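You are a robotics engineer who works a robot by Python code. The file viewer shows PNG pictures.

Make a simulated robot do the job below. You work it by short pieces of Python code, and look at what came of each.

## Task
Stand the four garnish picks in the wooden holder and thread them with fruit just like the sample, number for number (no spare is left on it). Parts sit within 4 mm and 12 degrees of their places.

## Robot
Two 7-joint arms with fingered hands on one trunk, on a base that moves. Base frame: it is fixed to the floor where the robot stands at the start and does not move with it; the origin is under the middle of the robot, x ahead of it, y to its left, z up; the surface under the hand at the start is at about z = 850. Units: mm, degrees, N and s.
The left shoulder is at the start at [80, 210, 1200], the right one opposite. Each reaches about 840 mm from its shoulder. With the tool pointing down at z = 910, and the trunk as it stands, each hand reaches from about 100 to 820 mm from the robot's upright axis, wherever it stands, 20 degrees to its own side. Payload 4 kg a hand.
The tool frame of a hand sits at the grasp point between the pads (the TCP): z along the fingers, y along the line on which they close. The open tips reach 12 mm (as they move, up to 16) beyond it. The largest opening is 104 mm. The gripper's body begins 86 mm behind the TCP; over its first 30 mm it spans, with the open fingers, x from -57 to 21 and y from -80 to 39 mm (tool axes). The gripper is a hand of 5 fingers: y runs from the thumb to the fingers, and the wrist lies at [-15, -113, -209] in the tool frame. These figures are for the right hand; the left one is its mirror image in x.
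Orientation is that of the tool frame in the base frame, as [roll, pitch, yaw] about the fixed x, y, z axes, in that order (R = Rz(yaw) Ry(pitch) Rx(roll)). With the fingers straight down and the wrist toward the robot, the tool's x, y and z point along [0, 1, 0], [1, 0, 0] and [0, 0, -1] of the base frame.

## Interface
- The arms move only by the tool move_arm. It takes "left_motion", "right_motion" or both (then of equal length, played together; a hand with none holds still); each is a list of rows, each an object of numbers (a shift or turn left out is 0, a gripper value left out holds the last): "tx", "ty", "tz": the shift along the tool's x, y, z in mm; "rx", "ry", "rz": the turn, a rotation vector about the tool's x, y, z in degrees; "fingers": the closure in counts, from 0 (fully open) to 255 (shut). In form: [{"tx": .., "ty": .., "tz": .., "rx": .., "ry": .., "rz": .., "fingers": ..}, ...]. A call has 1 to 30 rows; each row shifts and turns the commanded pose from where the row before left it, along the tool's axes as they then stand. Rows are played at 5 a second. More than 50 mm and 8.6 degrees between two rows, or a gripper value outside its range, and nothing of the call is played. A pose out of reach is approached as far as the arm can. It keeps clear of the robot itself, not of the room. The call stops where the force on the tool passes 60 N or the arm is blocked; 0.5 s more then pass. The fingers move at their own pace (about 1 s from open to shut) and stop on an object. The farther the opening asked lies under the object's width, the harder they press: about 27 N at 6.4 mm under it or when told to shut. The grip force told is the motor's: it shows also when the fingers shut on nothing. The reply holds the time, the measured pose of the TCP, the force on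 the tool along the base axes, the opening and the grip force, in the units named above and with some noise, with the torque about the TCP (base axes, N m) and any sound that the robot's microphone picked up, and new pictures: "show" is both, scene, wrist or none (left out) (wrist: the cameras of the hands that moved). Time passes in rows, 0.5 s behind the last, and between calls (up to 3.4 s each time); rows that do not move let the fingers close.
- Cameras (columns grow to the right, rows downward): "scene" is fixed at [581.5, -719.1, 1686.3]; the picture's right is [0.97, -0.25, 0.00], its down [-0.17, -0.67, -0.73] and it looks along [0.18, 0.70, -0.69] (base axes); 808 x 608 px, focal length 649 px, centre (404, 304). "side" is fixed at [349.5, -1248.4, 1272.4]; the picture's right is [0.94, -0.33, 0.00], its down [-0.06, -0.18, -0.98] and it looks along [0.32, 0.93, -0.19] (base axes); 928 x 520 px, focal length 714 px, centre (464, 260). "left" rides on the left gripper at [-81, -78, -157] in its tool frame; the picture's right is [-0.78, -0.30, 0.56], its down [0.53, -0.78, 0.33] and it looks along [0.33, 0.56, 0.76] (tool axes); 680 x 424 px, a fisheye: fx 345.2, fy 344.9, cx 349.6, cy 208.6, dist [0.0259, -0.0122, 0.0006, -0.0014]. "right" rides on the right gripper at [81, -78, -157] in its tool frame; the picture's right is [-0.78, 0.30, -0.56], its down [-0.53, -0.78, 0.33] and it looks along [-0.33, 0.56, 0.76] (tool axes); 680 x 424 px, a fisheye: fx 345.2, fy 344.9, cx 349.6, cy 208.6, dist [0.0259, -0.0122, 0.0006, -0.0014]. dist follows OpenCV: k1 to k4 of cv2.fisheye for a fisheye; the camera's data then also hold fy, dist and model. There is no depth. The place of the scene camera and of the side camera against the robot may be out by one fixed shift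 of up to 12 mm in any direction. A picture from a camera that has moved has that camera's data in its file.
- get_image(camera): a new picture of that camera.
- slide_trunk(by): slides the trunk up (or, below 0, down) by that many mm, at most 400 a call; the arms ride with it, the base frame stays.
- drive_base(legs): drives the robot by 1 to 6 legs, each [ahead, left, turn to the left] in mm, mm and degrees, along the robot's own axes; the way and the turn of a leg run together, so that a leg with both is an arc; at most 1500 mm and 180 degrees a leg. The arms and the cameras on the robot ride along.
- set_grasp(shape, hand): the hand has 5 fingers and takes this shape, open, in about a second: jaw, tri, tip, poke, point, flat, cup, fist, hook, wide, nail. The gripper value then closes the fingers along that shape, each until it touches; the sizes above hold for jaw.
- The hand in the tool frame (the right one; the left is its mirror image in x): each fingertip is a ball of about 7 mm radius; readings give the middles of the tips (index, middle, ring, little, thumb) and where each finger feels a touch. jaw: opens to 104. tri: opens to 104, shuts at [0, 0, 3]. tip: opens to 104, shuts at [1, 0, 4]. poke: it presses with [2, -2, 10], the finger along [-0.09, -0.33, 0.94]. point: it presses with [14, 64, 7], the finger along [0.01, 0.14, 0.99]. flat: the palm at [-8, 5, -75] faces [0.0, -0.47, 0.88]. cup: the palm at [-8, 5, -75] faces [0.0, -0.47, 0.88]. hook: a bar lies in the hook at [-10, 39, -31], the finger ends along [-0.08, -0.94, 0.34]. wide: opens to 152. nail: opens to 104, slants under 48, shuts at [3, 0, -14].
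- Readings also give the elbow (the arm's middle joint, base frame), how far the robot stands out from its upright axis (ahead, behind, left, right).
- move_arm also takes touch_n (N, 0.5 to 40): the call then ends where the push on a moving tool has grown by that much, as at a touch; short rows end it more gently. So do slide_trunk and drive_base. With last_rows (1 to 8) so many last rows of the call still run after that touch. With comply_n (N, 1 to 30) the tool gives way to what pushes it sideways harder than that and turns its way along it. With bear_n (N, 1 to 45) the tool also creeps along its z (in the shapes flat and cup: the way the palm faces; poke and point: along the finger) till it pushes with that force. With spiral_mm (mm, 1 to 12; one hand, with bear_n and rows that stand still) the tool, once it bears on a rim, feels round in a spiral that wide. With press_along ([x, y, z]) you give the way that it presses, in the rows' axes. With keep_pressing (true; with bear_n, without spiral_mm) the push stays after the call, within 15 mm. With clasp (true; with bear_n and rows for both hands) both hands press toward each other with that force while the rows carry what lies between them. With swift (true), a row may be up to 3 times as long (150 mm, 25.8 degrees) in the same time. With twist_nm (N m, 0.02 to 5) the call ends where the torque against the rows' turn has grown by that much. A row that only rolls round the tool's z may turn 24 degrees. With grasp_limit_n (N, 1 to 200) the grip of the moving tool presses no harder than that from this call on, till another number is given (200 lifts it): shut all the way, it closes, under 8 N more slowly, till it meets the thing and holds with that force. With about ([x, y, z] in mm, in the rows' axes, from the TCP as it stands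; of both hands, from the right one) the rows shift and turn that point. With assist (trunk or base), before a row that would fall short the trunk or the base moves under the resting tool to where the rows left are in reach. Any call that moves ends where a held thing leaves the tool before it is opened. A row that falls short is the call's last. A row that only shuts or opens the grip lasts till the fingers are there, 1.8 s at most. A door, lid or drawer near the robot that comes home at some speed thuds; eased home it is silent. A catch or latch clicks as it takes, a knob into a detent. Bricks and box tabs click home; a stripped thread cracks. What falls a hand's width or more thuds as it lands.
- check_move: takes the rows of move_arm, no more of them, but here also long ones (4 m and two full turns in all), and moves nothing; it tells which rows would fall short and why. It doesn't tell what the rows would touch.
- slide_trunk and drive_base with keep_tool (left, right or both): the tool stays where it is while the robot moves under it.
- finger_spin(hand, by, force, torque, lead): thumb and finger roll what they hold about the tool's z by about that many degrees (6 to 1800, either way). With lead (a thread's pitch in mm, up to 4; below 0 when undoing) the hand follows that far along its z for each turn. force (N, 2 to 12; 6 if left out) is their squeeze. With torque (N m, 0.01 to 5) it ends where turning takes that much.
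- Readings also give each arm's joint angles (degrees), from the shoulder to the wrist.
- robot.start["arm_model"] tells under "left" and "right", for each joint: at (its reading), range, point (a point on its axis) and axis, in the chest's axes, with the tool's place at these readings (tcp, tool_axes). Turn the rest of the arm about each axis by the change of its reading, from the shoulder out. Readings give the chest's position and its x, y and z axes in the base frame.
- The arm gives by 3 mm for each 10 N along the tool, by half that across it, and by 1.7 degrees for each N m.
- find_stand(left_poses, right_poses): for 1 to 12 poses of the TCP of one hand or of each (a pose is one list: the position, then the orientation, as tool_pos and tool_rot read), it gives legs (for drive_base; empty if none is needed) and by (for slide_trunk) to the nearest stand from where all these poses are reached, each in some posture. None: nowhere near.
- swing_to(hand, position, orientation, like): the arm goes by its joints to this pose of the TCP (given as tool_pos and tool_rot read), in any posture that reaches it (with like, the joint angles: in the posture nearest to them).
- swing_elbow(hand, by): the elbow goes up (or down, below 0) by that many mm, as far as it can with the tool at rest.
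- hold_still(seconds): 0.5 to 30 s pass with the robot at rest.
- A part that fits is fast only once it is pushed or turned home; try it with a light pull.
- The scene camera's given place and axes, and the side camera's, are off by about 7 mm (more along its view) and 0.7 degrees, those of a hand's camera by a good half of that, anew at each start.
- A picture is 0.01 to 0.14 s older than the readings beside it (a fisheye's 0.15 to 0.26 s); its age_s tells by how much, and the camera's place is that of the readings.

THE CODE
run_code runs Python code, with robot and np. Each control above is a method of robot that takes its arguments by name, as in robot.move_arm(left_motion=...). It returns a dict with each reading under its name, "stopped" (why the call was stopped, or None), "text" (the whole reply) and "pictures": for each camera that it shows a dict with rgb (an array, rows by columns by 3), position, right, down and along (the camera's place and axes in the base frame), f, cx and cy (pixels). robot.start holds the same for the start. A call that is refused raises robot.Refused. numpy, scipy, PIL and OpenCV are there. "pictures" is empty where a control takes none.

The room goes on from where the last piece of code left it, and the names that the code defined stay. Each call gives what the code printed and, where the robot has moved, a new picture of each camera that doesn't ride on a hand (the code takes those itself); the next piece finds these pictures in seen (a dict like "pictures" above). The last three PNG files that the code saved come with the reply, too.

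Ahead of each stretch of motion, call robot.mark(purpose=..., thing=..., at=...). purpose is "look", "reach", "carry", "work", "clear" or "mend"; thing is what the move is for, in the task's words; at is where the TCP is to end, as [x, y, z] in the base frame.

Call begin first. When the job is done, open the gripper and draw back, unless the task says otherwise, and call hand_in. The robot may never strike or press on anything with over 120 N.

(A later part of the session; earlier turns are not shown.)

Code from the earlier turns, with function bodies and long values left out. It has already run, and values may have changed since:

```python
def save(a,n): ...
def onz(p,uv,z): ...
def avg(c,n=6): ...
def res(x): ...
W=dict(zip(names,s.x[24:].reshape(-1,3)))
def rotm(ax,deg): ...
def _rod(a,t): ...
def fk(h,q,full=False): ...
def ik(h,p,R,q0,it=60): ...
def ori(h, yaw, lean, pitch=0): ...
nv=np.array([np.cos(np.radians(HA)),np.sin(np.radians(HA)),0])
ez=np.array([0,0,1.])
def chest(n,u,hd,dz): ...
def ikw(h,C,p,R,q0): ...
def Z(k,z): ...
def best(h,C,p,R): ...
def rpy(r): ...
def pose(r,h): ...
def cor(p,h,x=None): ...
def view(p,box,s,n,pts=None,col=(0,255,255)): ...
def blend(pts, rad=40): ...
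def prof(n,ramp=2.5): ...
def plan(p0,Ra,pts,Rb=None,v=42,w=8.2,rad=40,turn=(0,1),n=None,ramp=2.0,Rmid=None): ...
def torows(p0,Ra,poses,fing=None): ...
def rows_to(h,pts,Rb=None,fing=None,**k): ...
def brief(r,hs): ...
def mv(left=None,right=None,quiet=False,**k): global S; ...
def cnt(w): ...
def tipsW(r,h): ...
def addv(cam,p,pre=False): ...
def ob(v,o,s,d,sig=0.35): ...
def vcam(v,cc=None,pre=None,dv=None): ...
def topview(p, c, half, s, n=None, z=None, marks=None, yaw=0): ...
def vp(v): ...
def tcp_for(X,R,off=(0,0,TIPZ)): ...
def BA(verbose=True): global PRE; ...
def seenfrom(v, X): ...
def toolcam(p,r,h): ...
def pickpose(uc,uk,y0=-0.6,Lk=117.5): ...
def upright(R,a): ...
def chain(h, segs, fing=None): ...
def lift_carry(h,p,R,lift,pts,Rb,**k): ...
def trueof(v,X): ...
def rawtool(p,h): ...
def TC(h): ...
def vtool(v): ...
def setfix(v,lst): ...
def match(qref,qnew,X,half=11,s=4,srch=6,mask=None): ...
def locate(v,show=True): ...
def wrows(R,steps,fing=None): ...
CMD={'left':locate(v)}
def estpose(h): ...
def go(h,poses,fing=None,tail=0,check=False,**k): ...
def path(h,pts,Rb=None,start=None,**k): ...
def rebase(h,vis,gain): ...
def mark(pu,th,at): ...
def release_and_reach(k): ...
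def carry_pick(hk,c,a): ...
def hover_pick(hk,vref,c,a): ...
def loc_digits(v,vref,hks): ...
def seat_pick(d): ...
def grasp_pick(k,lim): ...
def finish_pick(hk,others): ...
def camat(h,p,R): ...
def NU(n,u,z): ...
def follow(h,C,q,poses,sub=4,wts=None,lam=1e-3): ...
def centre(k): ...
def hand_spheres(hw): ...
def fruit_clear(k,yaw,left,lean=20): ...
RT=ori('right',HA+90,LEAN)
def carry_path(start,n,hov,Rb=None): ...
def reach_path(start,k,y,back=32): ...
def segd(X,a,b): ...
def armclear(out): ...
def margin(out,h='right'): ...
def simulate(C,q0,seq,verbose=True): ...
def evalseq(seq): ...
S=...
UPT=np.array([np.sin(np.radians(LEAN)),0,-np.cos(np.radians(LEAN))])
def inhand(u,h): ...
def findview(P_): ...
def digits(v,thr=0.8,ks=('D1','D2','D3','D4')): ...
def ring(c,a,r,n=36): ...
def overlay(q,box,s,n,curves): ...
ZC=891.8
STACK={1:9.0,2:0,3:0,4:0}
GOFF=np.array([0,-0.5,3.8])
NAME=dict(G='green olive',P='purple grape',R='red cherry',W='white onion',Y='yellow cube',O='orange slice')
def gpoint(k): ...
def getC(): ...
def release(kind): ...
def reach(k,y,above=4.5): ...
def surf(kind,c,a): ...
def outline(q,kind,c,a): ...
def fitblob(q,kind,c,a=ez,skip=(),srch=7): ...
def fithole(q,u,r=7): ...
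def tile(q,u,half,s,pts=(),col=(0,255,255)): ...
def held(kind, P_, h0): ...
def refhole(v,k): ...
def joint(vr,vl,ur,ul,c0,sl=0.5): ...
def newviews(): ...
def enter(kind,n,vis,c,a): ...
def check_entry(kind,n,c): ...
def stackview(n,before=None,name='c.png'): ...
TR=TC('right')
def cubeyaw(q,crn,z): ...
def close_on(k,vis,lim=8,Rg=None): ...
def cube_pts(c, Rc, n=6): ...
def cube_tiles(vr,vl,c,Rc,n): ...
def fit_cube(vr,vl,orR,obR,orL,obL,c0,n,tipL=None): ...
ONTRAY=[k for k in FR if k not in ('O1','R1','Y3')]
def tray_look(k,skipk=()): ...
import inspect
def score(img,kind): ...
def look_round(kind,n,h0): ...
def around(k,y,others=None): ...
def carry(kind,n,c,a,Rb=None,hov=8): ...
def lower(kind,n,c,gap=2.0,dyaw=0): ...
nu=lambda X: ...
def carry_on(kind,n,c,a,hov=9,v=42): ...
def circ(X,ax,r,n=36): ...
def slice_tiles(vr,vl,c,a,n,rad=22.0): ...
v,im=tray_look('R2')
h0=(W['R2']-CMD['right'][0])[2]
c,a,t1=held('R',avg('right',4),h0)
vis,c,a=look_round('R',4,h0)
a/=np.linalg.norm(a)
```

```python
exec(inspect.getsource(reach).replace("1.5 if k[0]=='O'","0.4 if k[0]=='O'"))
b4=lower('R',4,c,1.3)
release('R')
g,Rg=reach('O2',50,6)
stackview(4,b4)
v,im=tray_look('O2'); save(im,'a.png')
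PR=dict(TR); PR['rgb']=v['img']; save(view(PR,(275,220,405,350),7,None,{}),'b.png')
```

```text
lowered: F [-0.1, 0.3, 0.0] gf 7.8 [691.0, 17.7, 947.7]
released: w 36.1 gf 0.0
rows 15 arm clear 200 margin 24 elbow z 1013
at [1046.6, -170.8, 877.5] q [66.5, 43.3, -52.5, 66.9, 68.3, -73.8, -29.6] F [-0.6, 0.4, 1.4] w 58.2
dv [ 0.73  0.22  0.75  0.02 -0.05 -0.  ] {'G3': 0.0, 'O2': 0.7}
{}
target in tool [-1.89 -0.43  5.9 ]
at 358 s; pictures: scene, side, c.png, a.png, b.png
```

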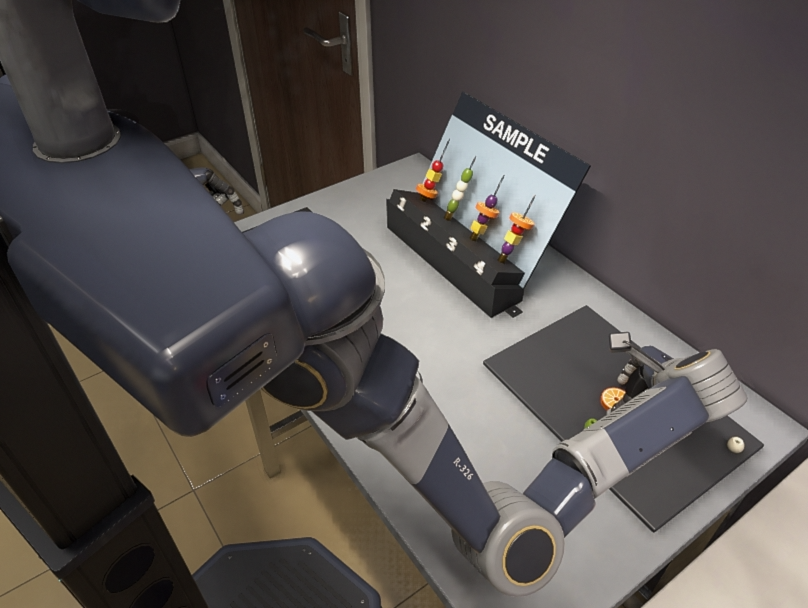

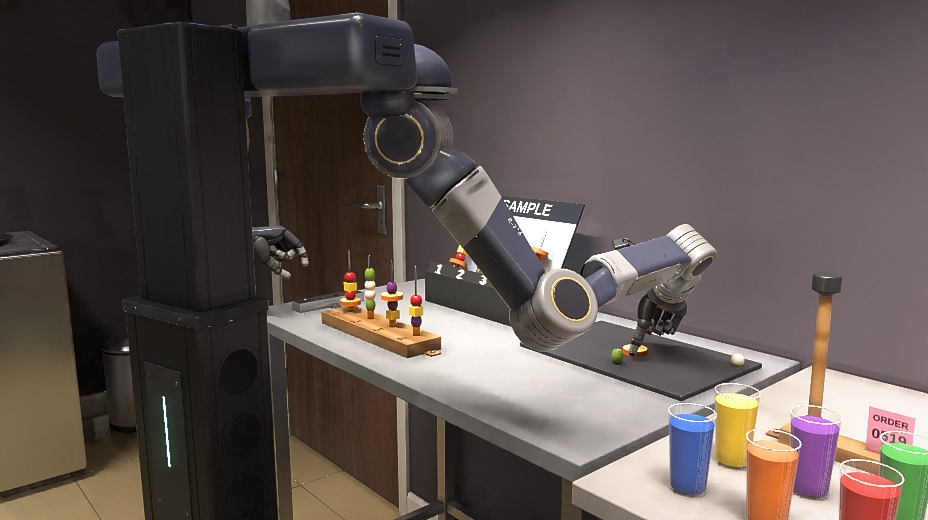

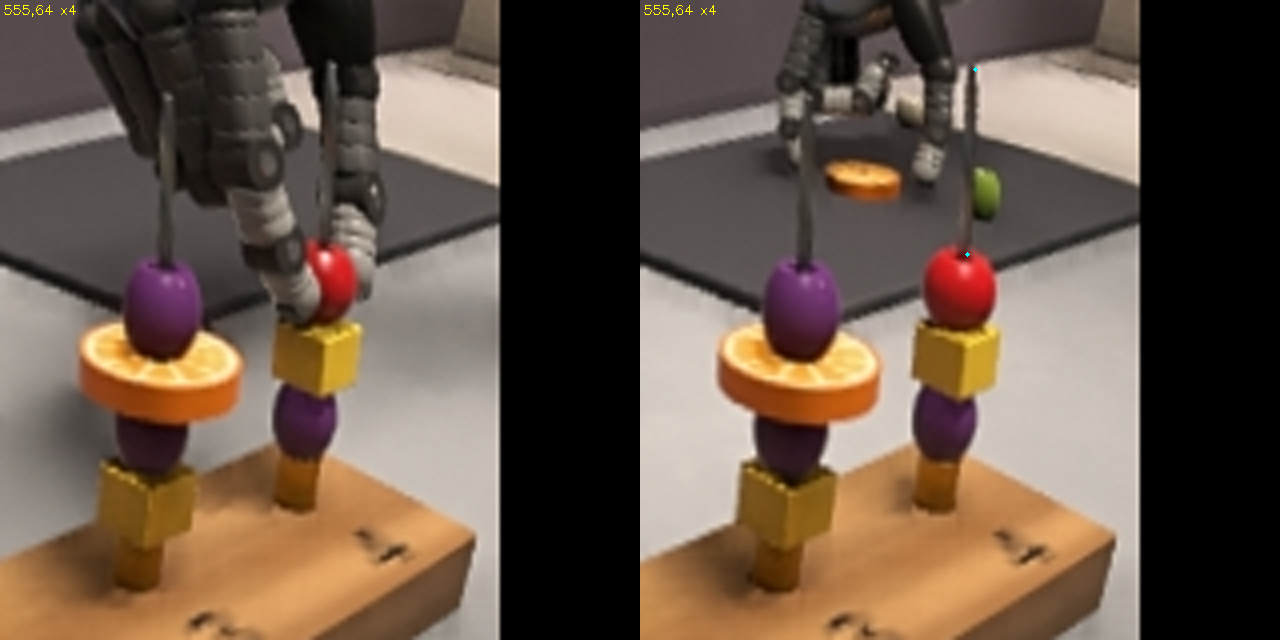

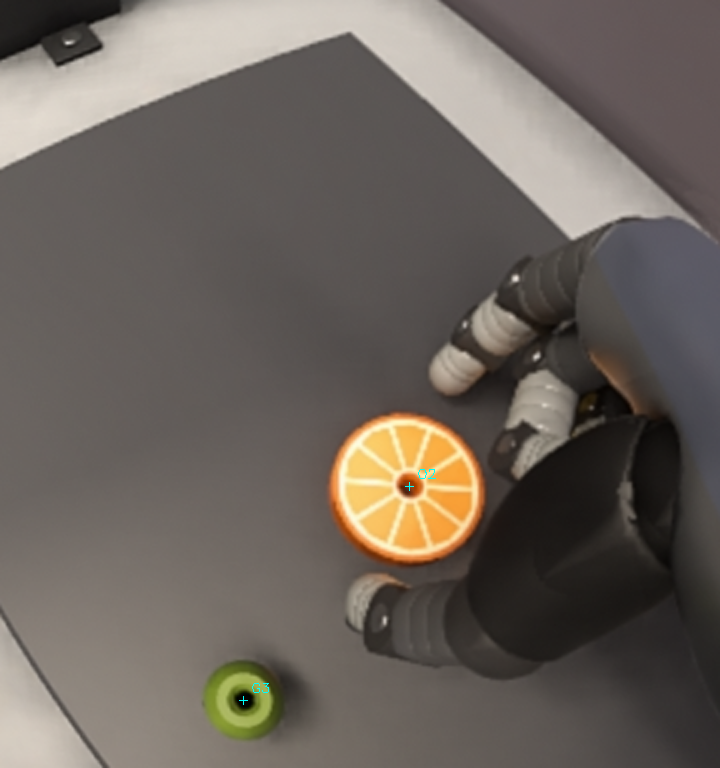

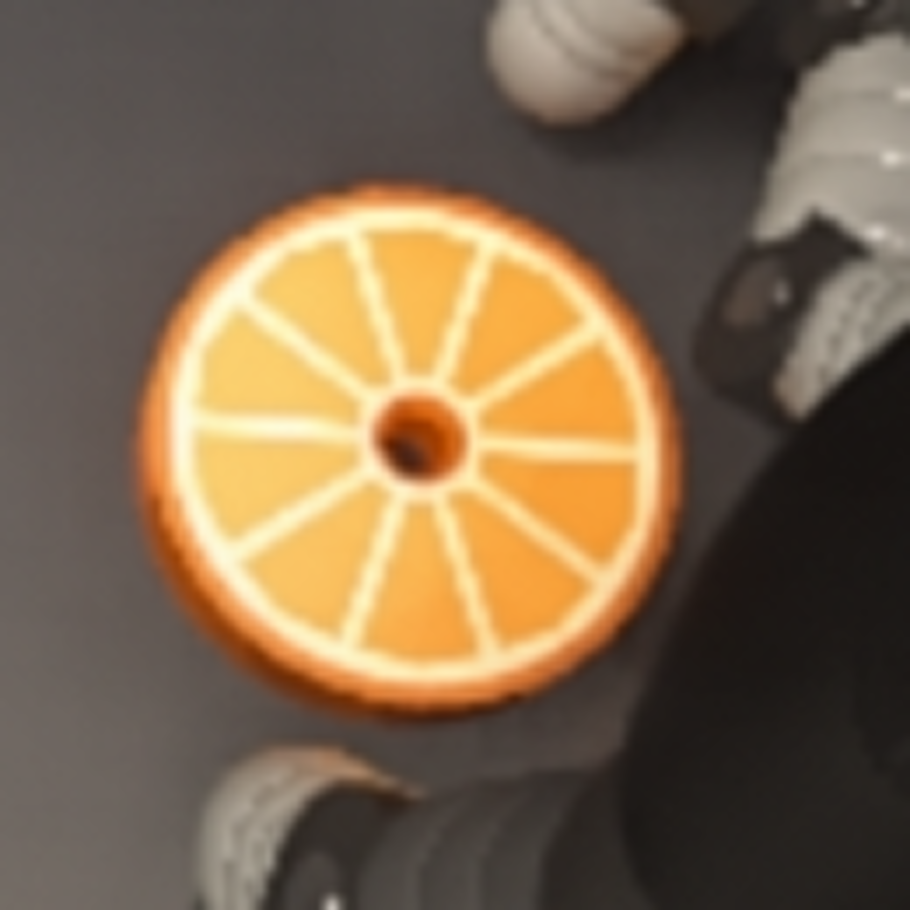

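```python
q0=vp(v); W['O2']=onz(q0,np.array([420/7+275,439/7+220]),W['O2'][2]); print(W['O2'])
rebase('right',vtool(v),1.0); p,R=CMD['right']; g=tcp_for(gpoint('O2'),R,GOFF); print(p,g,np.degrees(np.arcsin(R[2,1])))
ps=[(g+ez*z,R) for z in (2.4,1.4,0.6,-0.2,-1.0,-1.8,-2.6)]
z0=S['right_tool_pos'][2]
go('right',ps,touch_n=1.5,quiet=True)
print(S['stopped'],S['right_tool_pos'],'dz',S['right_tool_pos'][2]-z0,'F',S['right_force'],'touch',S.get('right_touch'),CMD['right'][0],S['right_fingertips'])
PR=dict(TR); PR['rgb']=avg('right',4)['rgb']; save(view(PR,(275,220,405,350),7,None,{}),'b.png')
```

```text
[1045.73 -170.29  869.29]
vis-cmd [0.43 0.23 0.19] [-0.09 -0.31  0.14]
[1047.29 -170.69  878.76] [1047.05 -170.72  872.57] -0.3351642452120699
t 360.0 stopped: stopped in row 6 (right hand): the force on the tool changed by as much as was asked; the commanded pose now lies on the row's line, as far along as the tool got
  right [1048.3, -168.9, 872.6] [-179.6, -20.0, 140.1] F [-0.3, -0.4, 0.5] T [-0.04, -0.03, 0.0] w 59.8 gf 0.1 tips [0.2, 36.3, 4.1] [0.9, -37.8, 2.4] q [66.3, 43.0, -52.4, 66.1, 68.3, -73.2, -30.3] elb [757.5, -410.6, 1024.5]
  extra {"right joints allow a turn about the tool's z of": [160.0, -60.0], 'stopped in row 6 (right hand)': "the force on the tool changed by as much as was asked; the commanded pose now lies on the row's line, as far along as the tool got"}
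stopped in row 6 (right hand): the force on the tool changed by as much as was asked; the commanded pose now lies on the row's line, as far along as the tool got [1048.3, -168.9, 872.6] dz -4.899999999999977 F [-0.3, -0.4, 0.5] touch None [1048.21 -170.12  872.53] [[0.2, 36.3, 4.1], [-8.0, -4.2, -47.4], [-24.8, -7.5, -55.0], [-37.2, -7.9, -62.2], [0.9, -37.8, 2.4]]
at 360 s; pictures: scene, side, b.png
```

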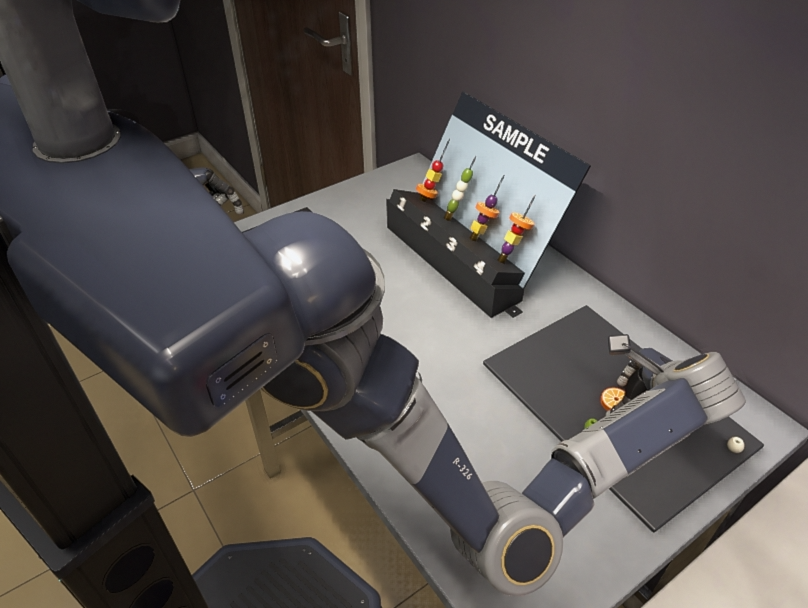

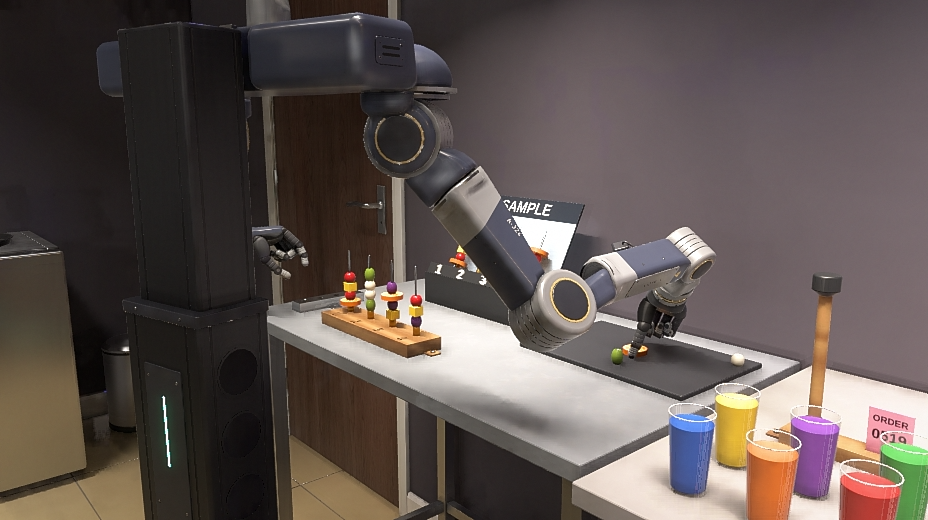

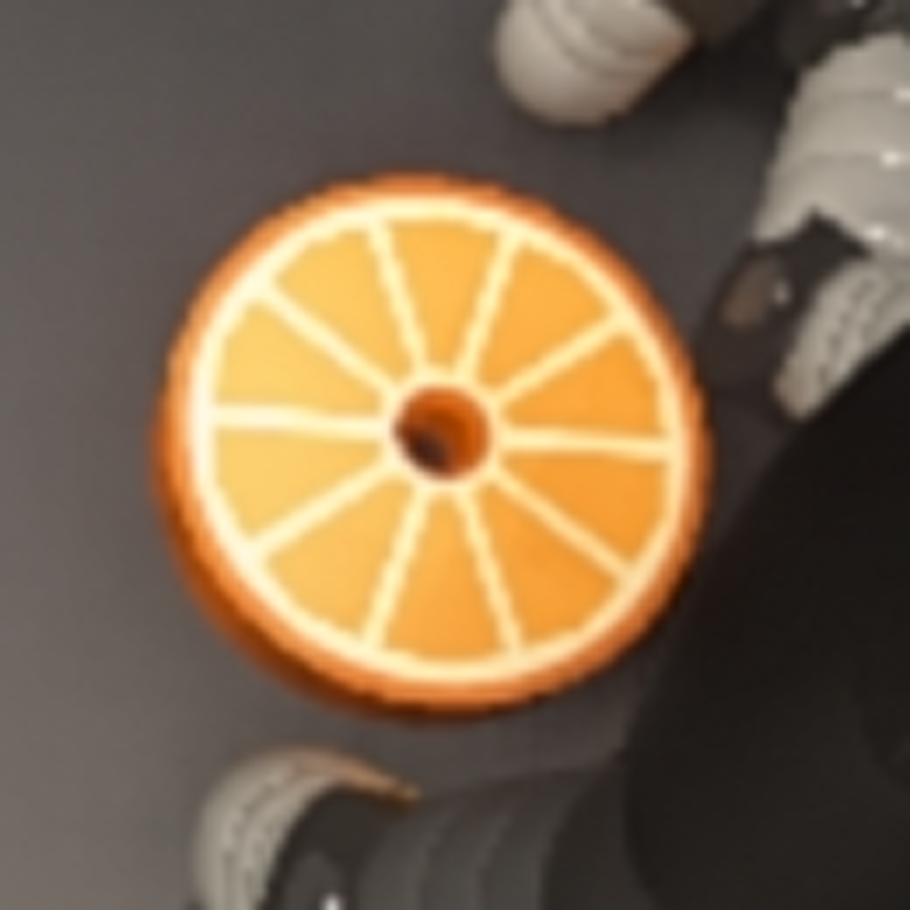

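```python
p,R=CMD['right']; top=inhand(np.array([338.3,281.9]),-4.1); print('top in tool',top)
ex=R[:,0].copy(); ex[2]=0; ex/=np.linalg.norm(ex)
d=(p+R@top)-(p+R@GOFF); print('offset',d@ex,d@R[:,1]); p2=p+ex*(d@ex)+R[:,1]*(d@R[:,1])*0.5+ez*0.1
go('right',[(p2,R),(p2,R)],fing=[None,255],grasp_limit_n=8,quiet=True)
for _ in range(2):
    print('w',S['right_gripper_width'],'gf',S['right_finger_force'],S.get('right_touch'),S['right_force'])
    if S['right_finger_force']>3 and S.get('right_touch') and S['right_touch'][0] and S['right_touch'][4]: break
    go('right',[(p2,R)]*2,quiet=True)
print(S['right_fingertips'],S['right_tool_pos'])
PR=dict(TR); PR['rgb']=avg('right',4)['rgb']; save(view(PR,(275,220,405,350),7,None,{}),'b.png')
```

```text
top in tool [-0.94 -1.61  4.02]
offset -0.8142576639952637 -1.1057202503060222
w 41.6 gf 1.5 [[-4.3, 28.1, 9.6], None, None, None, [1.0, -23.1, 5.1]] [1.2, 1.4, 3.2]
w 38.8 gf 6.3 [[0.3, 21.4, 5.6], None, None, None, [1.2, -24.7, 5.1]] [-0.7, -0.1, 2.5]
[[-0.3, 24.4, 4.3], [-9.0, -3.9, -54.3], [-24.9, -7.1, -61.1], [-36.1, -8.5, -66.1], [0.4, -28.0, 2.4]] [1049.0, -170.3, 871.3]
at 362 s; pictures: scene, side, b.png
```

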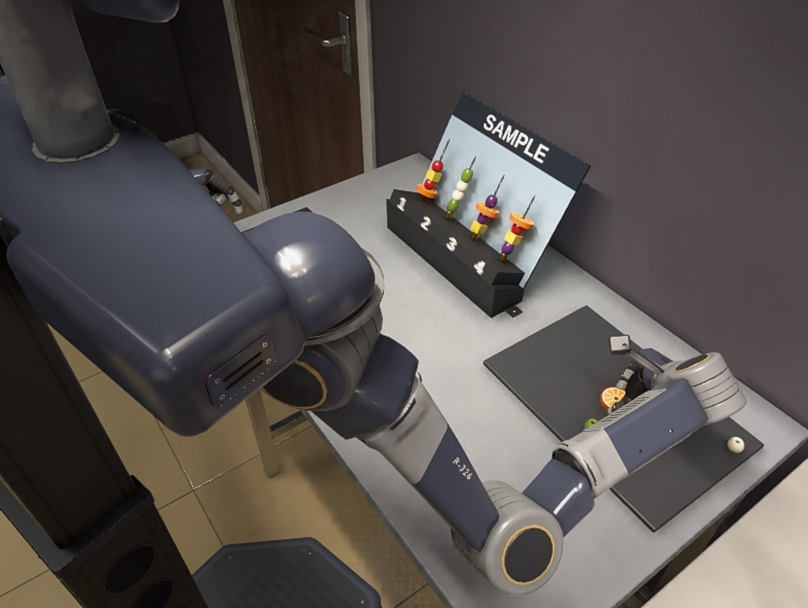

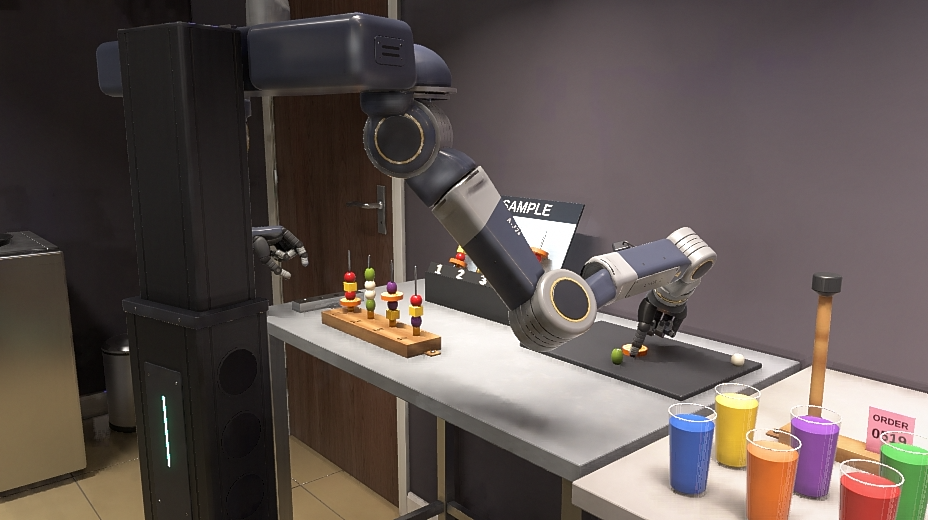

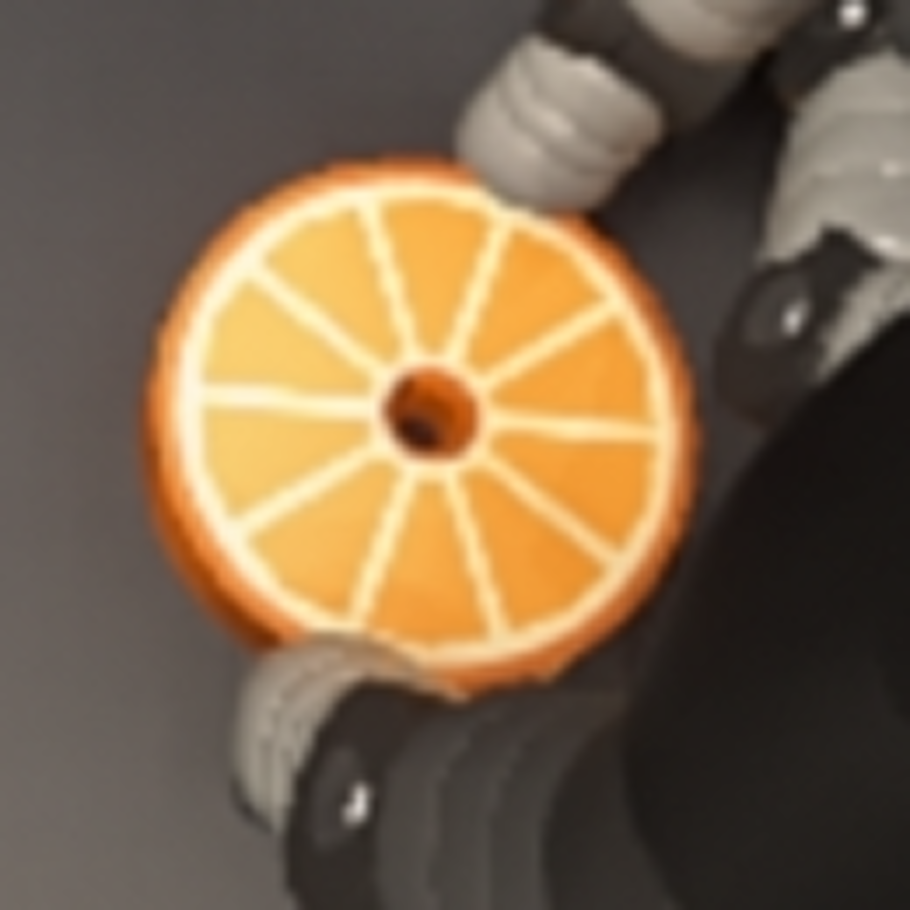

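```python
ONTRAY.remove('O2')
top=inhand(np.array([433/7+275,414/7+220]),-4.0); c=top-UPT*4.5; a=UPT; print(top,c)
p,R=CMD['right']; K=W['K4']
mark('carry',NAME['O'],np.r_[K[:2],ZC+STACK[4]+4.5]-RT@c)
go('right',[(p+ez*z,R) for z in (2,6,12)],quiet=True)
print('w',S['right_gripper_width'],'gf',S['right_finger_force'],S.get('right_touch'),S['right_force'])
PR=dict(TR); PR['rgb']=avg('right',4)['rgb']; save(view(PR,(275,220,405,350),7,None,{}),'b.png')
```

```text
[ 0.3  -0.42  4.36] [-1.24 -0.42  8.59]
w 40.6 gf 5.8 [[1.4, 21.3, 4.8], None, None, None, [0.9, -23.3, 4.8]] [-0.2, -0.4, 0.0]
at 363 s; pictures: scene, side, b.png
```

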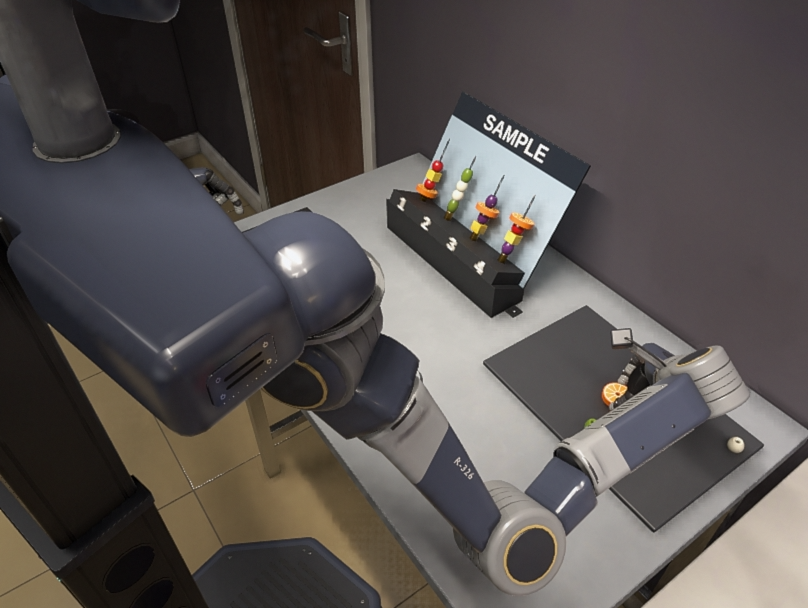

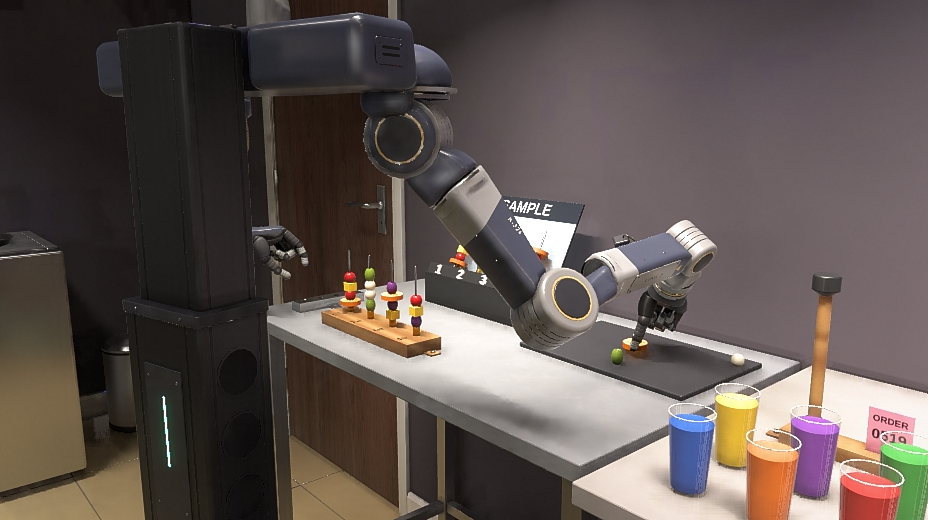

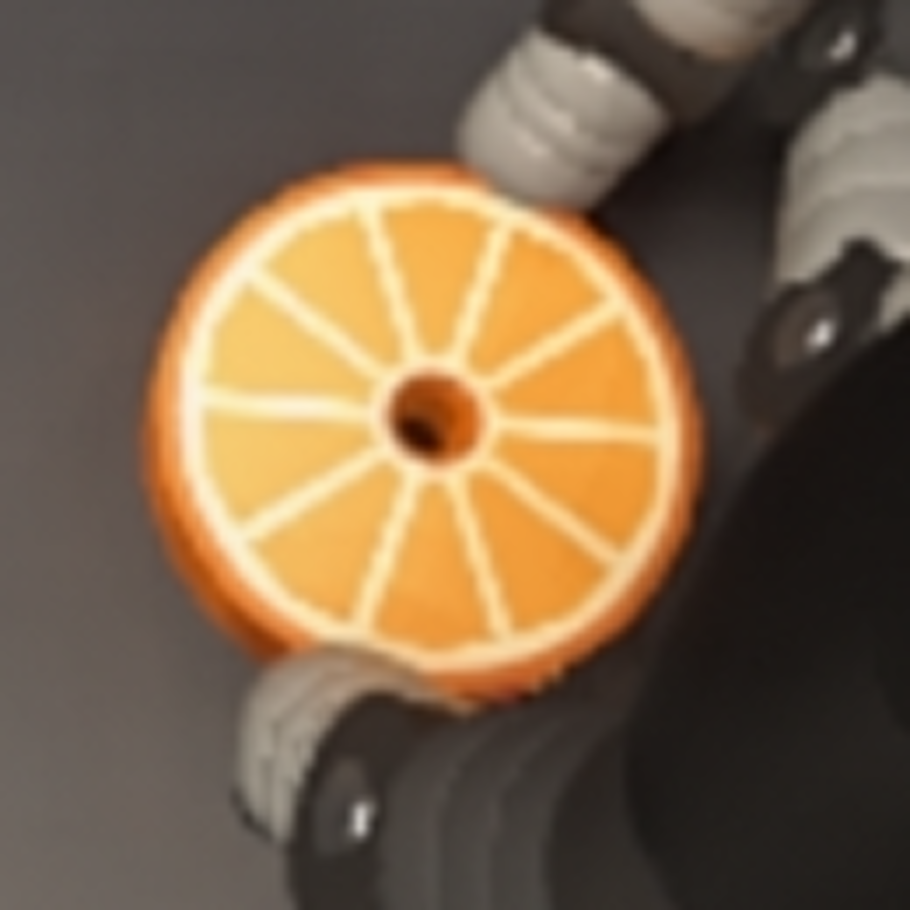

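```python
top=inhand(np.array([436/7+275,417/7+220]),-4.2); c=top-UPT*4.5
carry_on('O',4,c,a,v=38)
vr,vl=newviews()
slice_tiles(vr,vl,c,a,4)
```

```text
rows 16 arm clear 208 margin 19
at [690.9, 21.1, 1028.8] w 39.6 gf 4.2 q [33.6, 50.1, -62.0, 106.7, 82.0, -90.8, -7.4]
{'D1': -0.75, 'D2': 0.92, 'D3': 0.93, 'D4': 0.95} {'D1': 0.94, 'D2': 0.9, 'D3': 0.79, 'D4': 0.73}
bottom-tip [0.69 3.59 8.54]
at 368 s; pictures: scene, side, a.png
```

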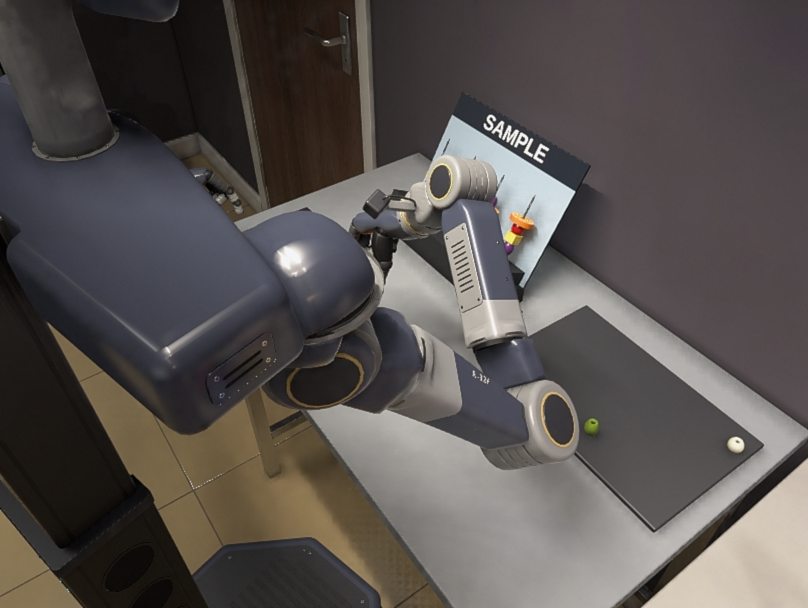

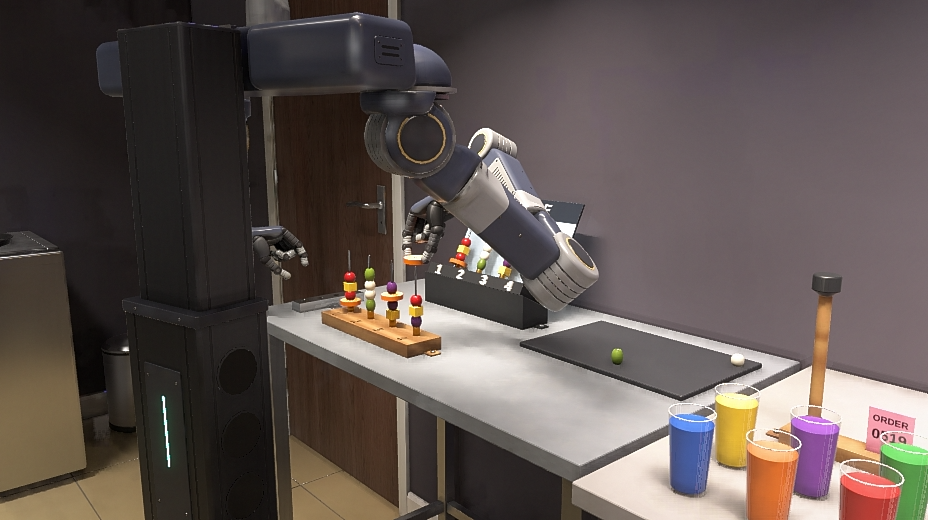

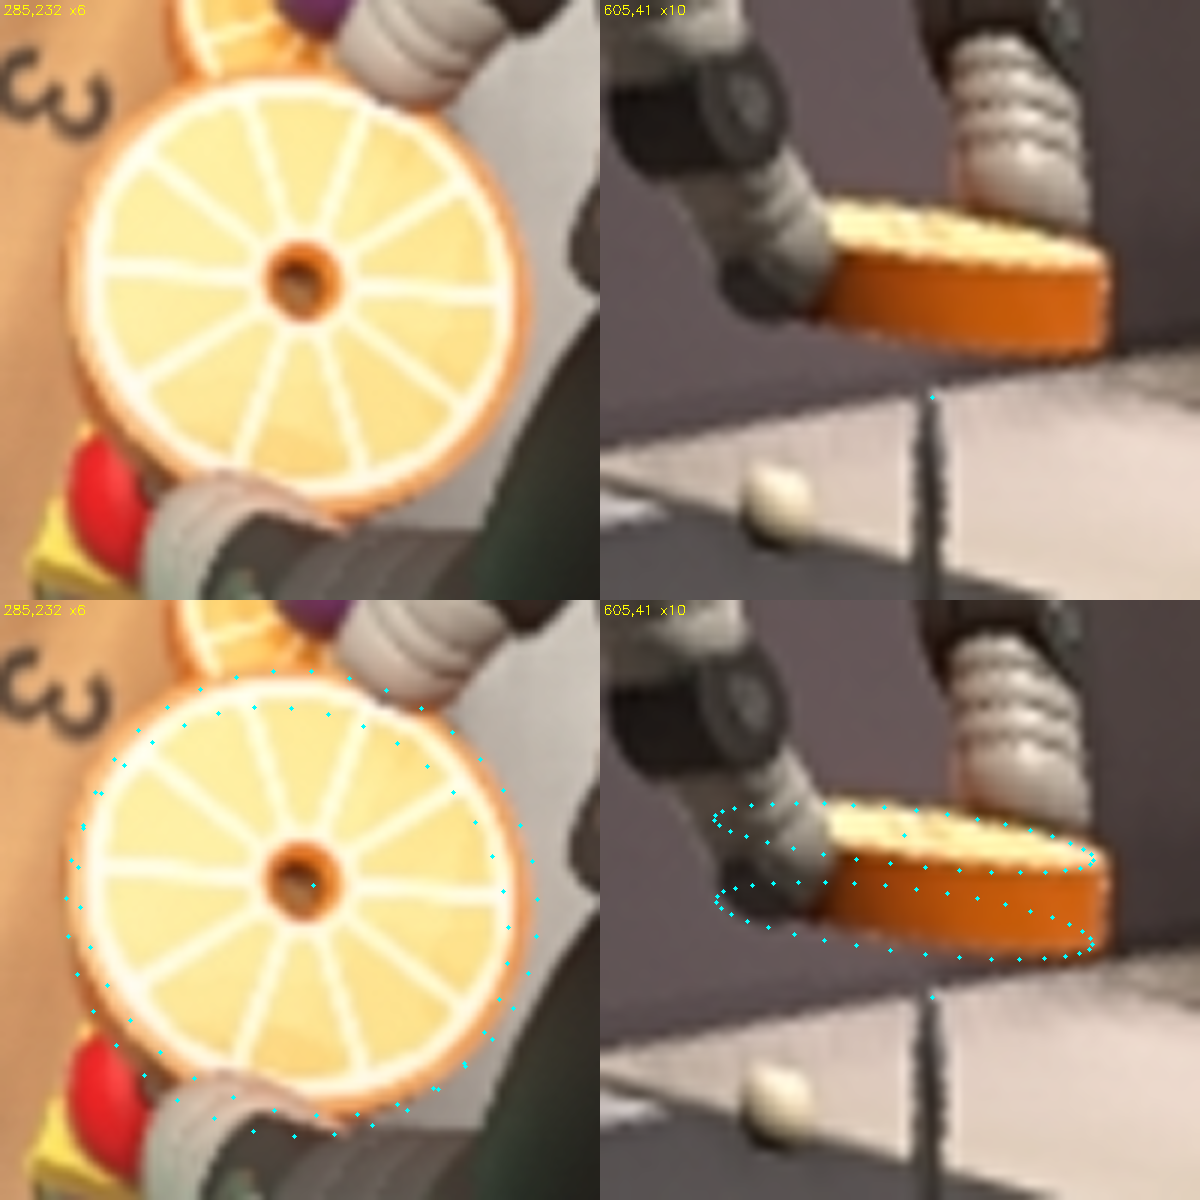

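```python
ur=np.array([303/6+285,282/6+232]); ul=np.array([605+31.7,41+23.3])
X=joint(vr,vl,ur,ul,inhand(ur,-4.2),0.7); vis=vtool(vr); p,R=vis; top=R.T@(X-p); c=top-UPT*4.5; a=UPT
print('top',top,'bottom-tip',X-R@a*9-W['K4'])
enter('O',4,vis,c,a)
d=check_entry('O',4,c)
```

```text
joint max res 0.6 dvR [-0.57  0.27  0.37]
top [ 1.04 -0.67  4.56] bottom-tip [-0.27  2.94  8.93]
vis-cmd [ 0.68  3.52 -0.34] [-0.06  0.02 -0.24]
entered: F [0.3, -0.1, -0.1] w 39.7 gf 3.3
at 369 s; pictures: scene, side, b.png
```

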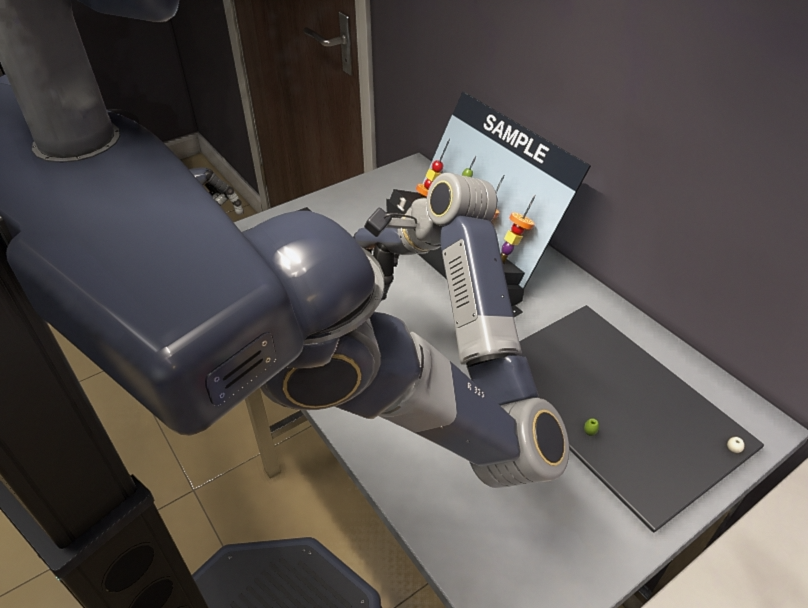

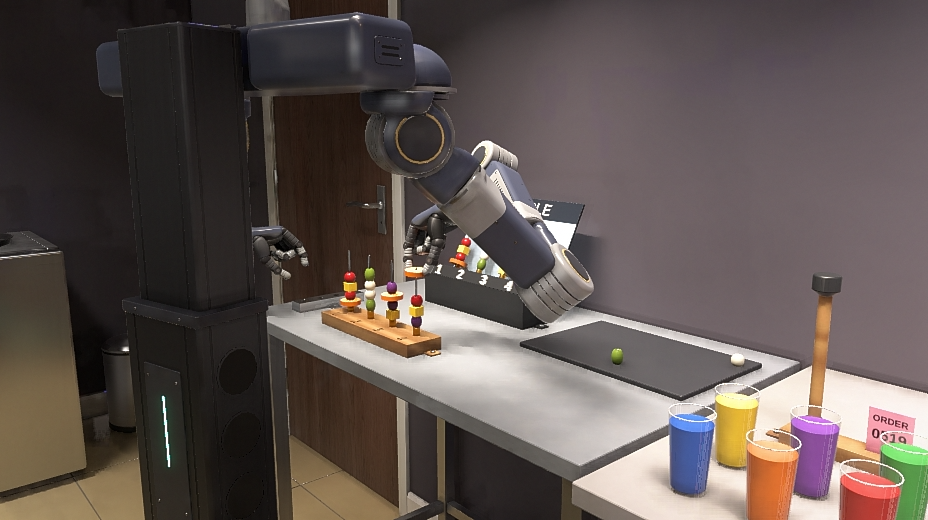

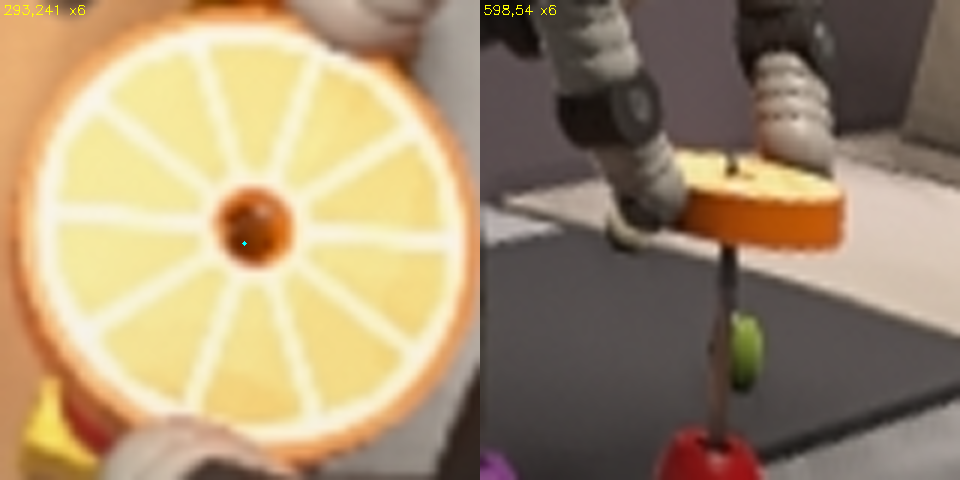

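```python
b4=lower('O',4,c,0.8)
release('O')
p,R=CMD['right']; endp=NU(735,305,1050)
ps=plan(p,R,[p+nv*50+ez*24,endp],R,rad=40,ramp=3,v=35)
mark('clear',NAME['O'],endp)
go('right',ps,tail=1,check=True,quiet=True)
print(S['right_tool_pos'],S['right_gripper_width'],S['right_force'])
stackview(4,b4)
ql=cor(avg('left',4),'left'); qr=cor(avg('right',4),'right')
save(view(ql,(380,30,680,300),4,None,{}),'a.png'); save(view(qr,(0,0,680,424),2,None,{}),'b.png')
```

```text
lowered: F [0.3, 0.9, 0.2] gf 4.1 [690.6, 16.6, 968.6]
released: w 57.6 gf 0.1
[794.5, -15.3, 1049.8] 58.0 [0.2, 0.2, 0.3]
at 374 s; pictures: scene, side, c.png, a.png, b.png
```

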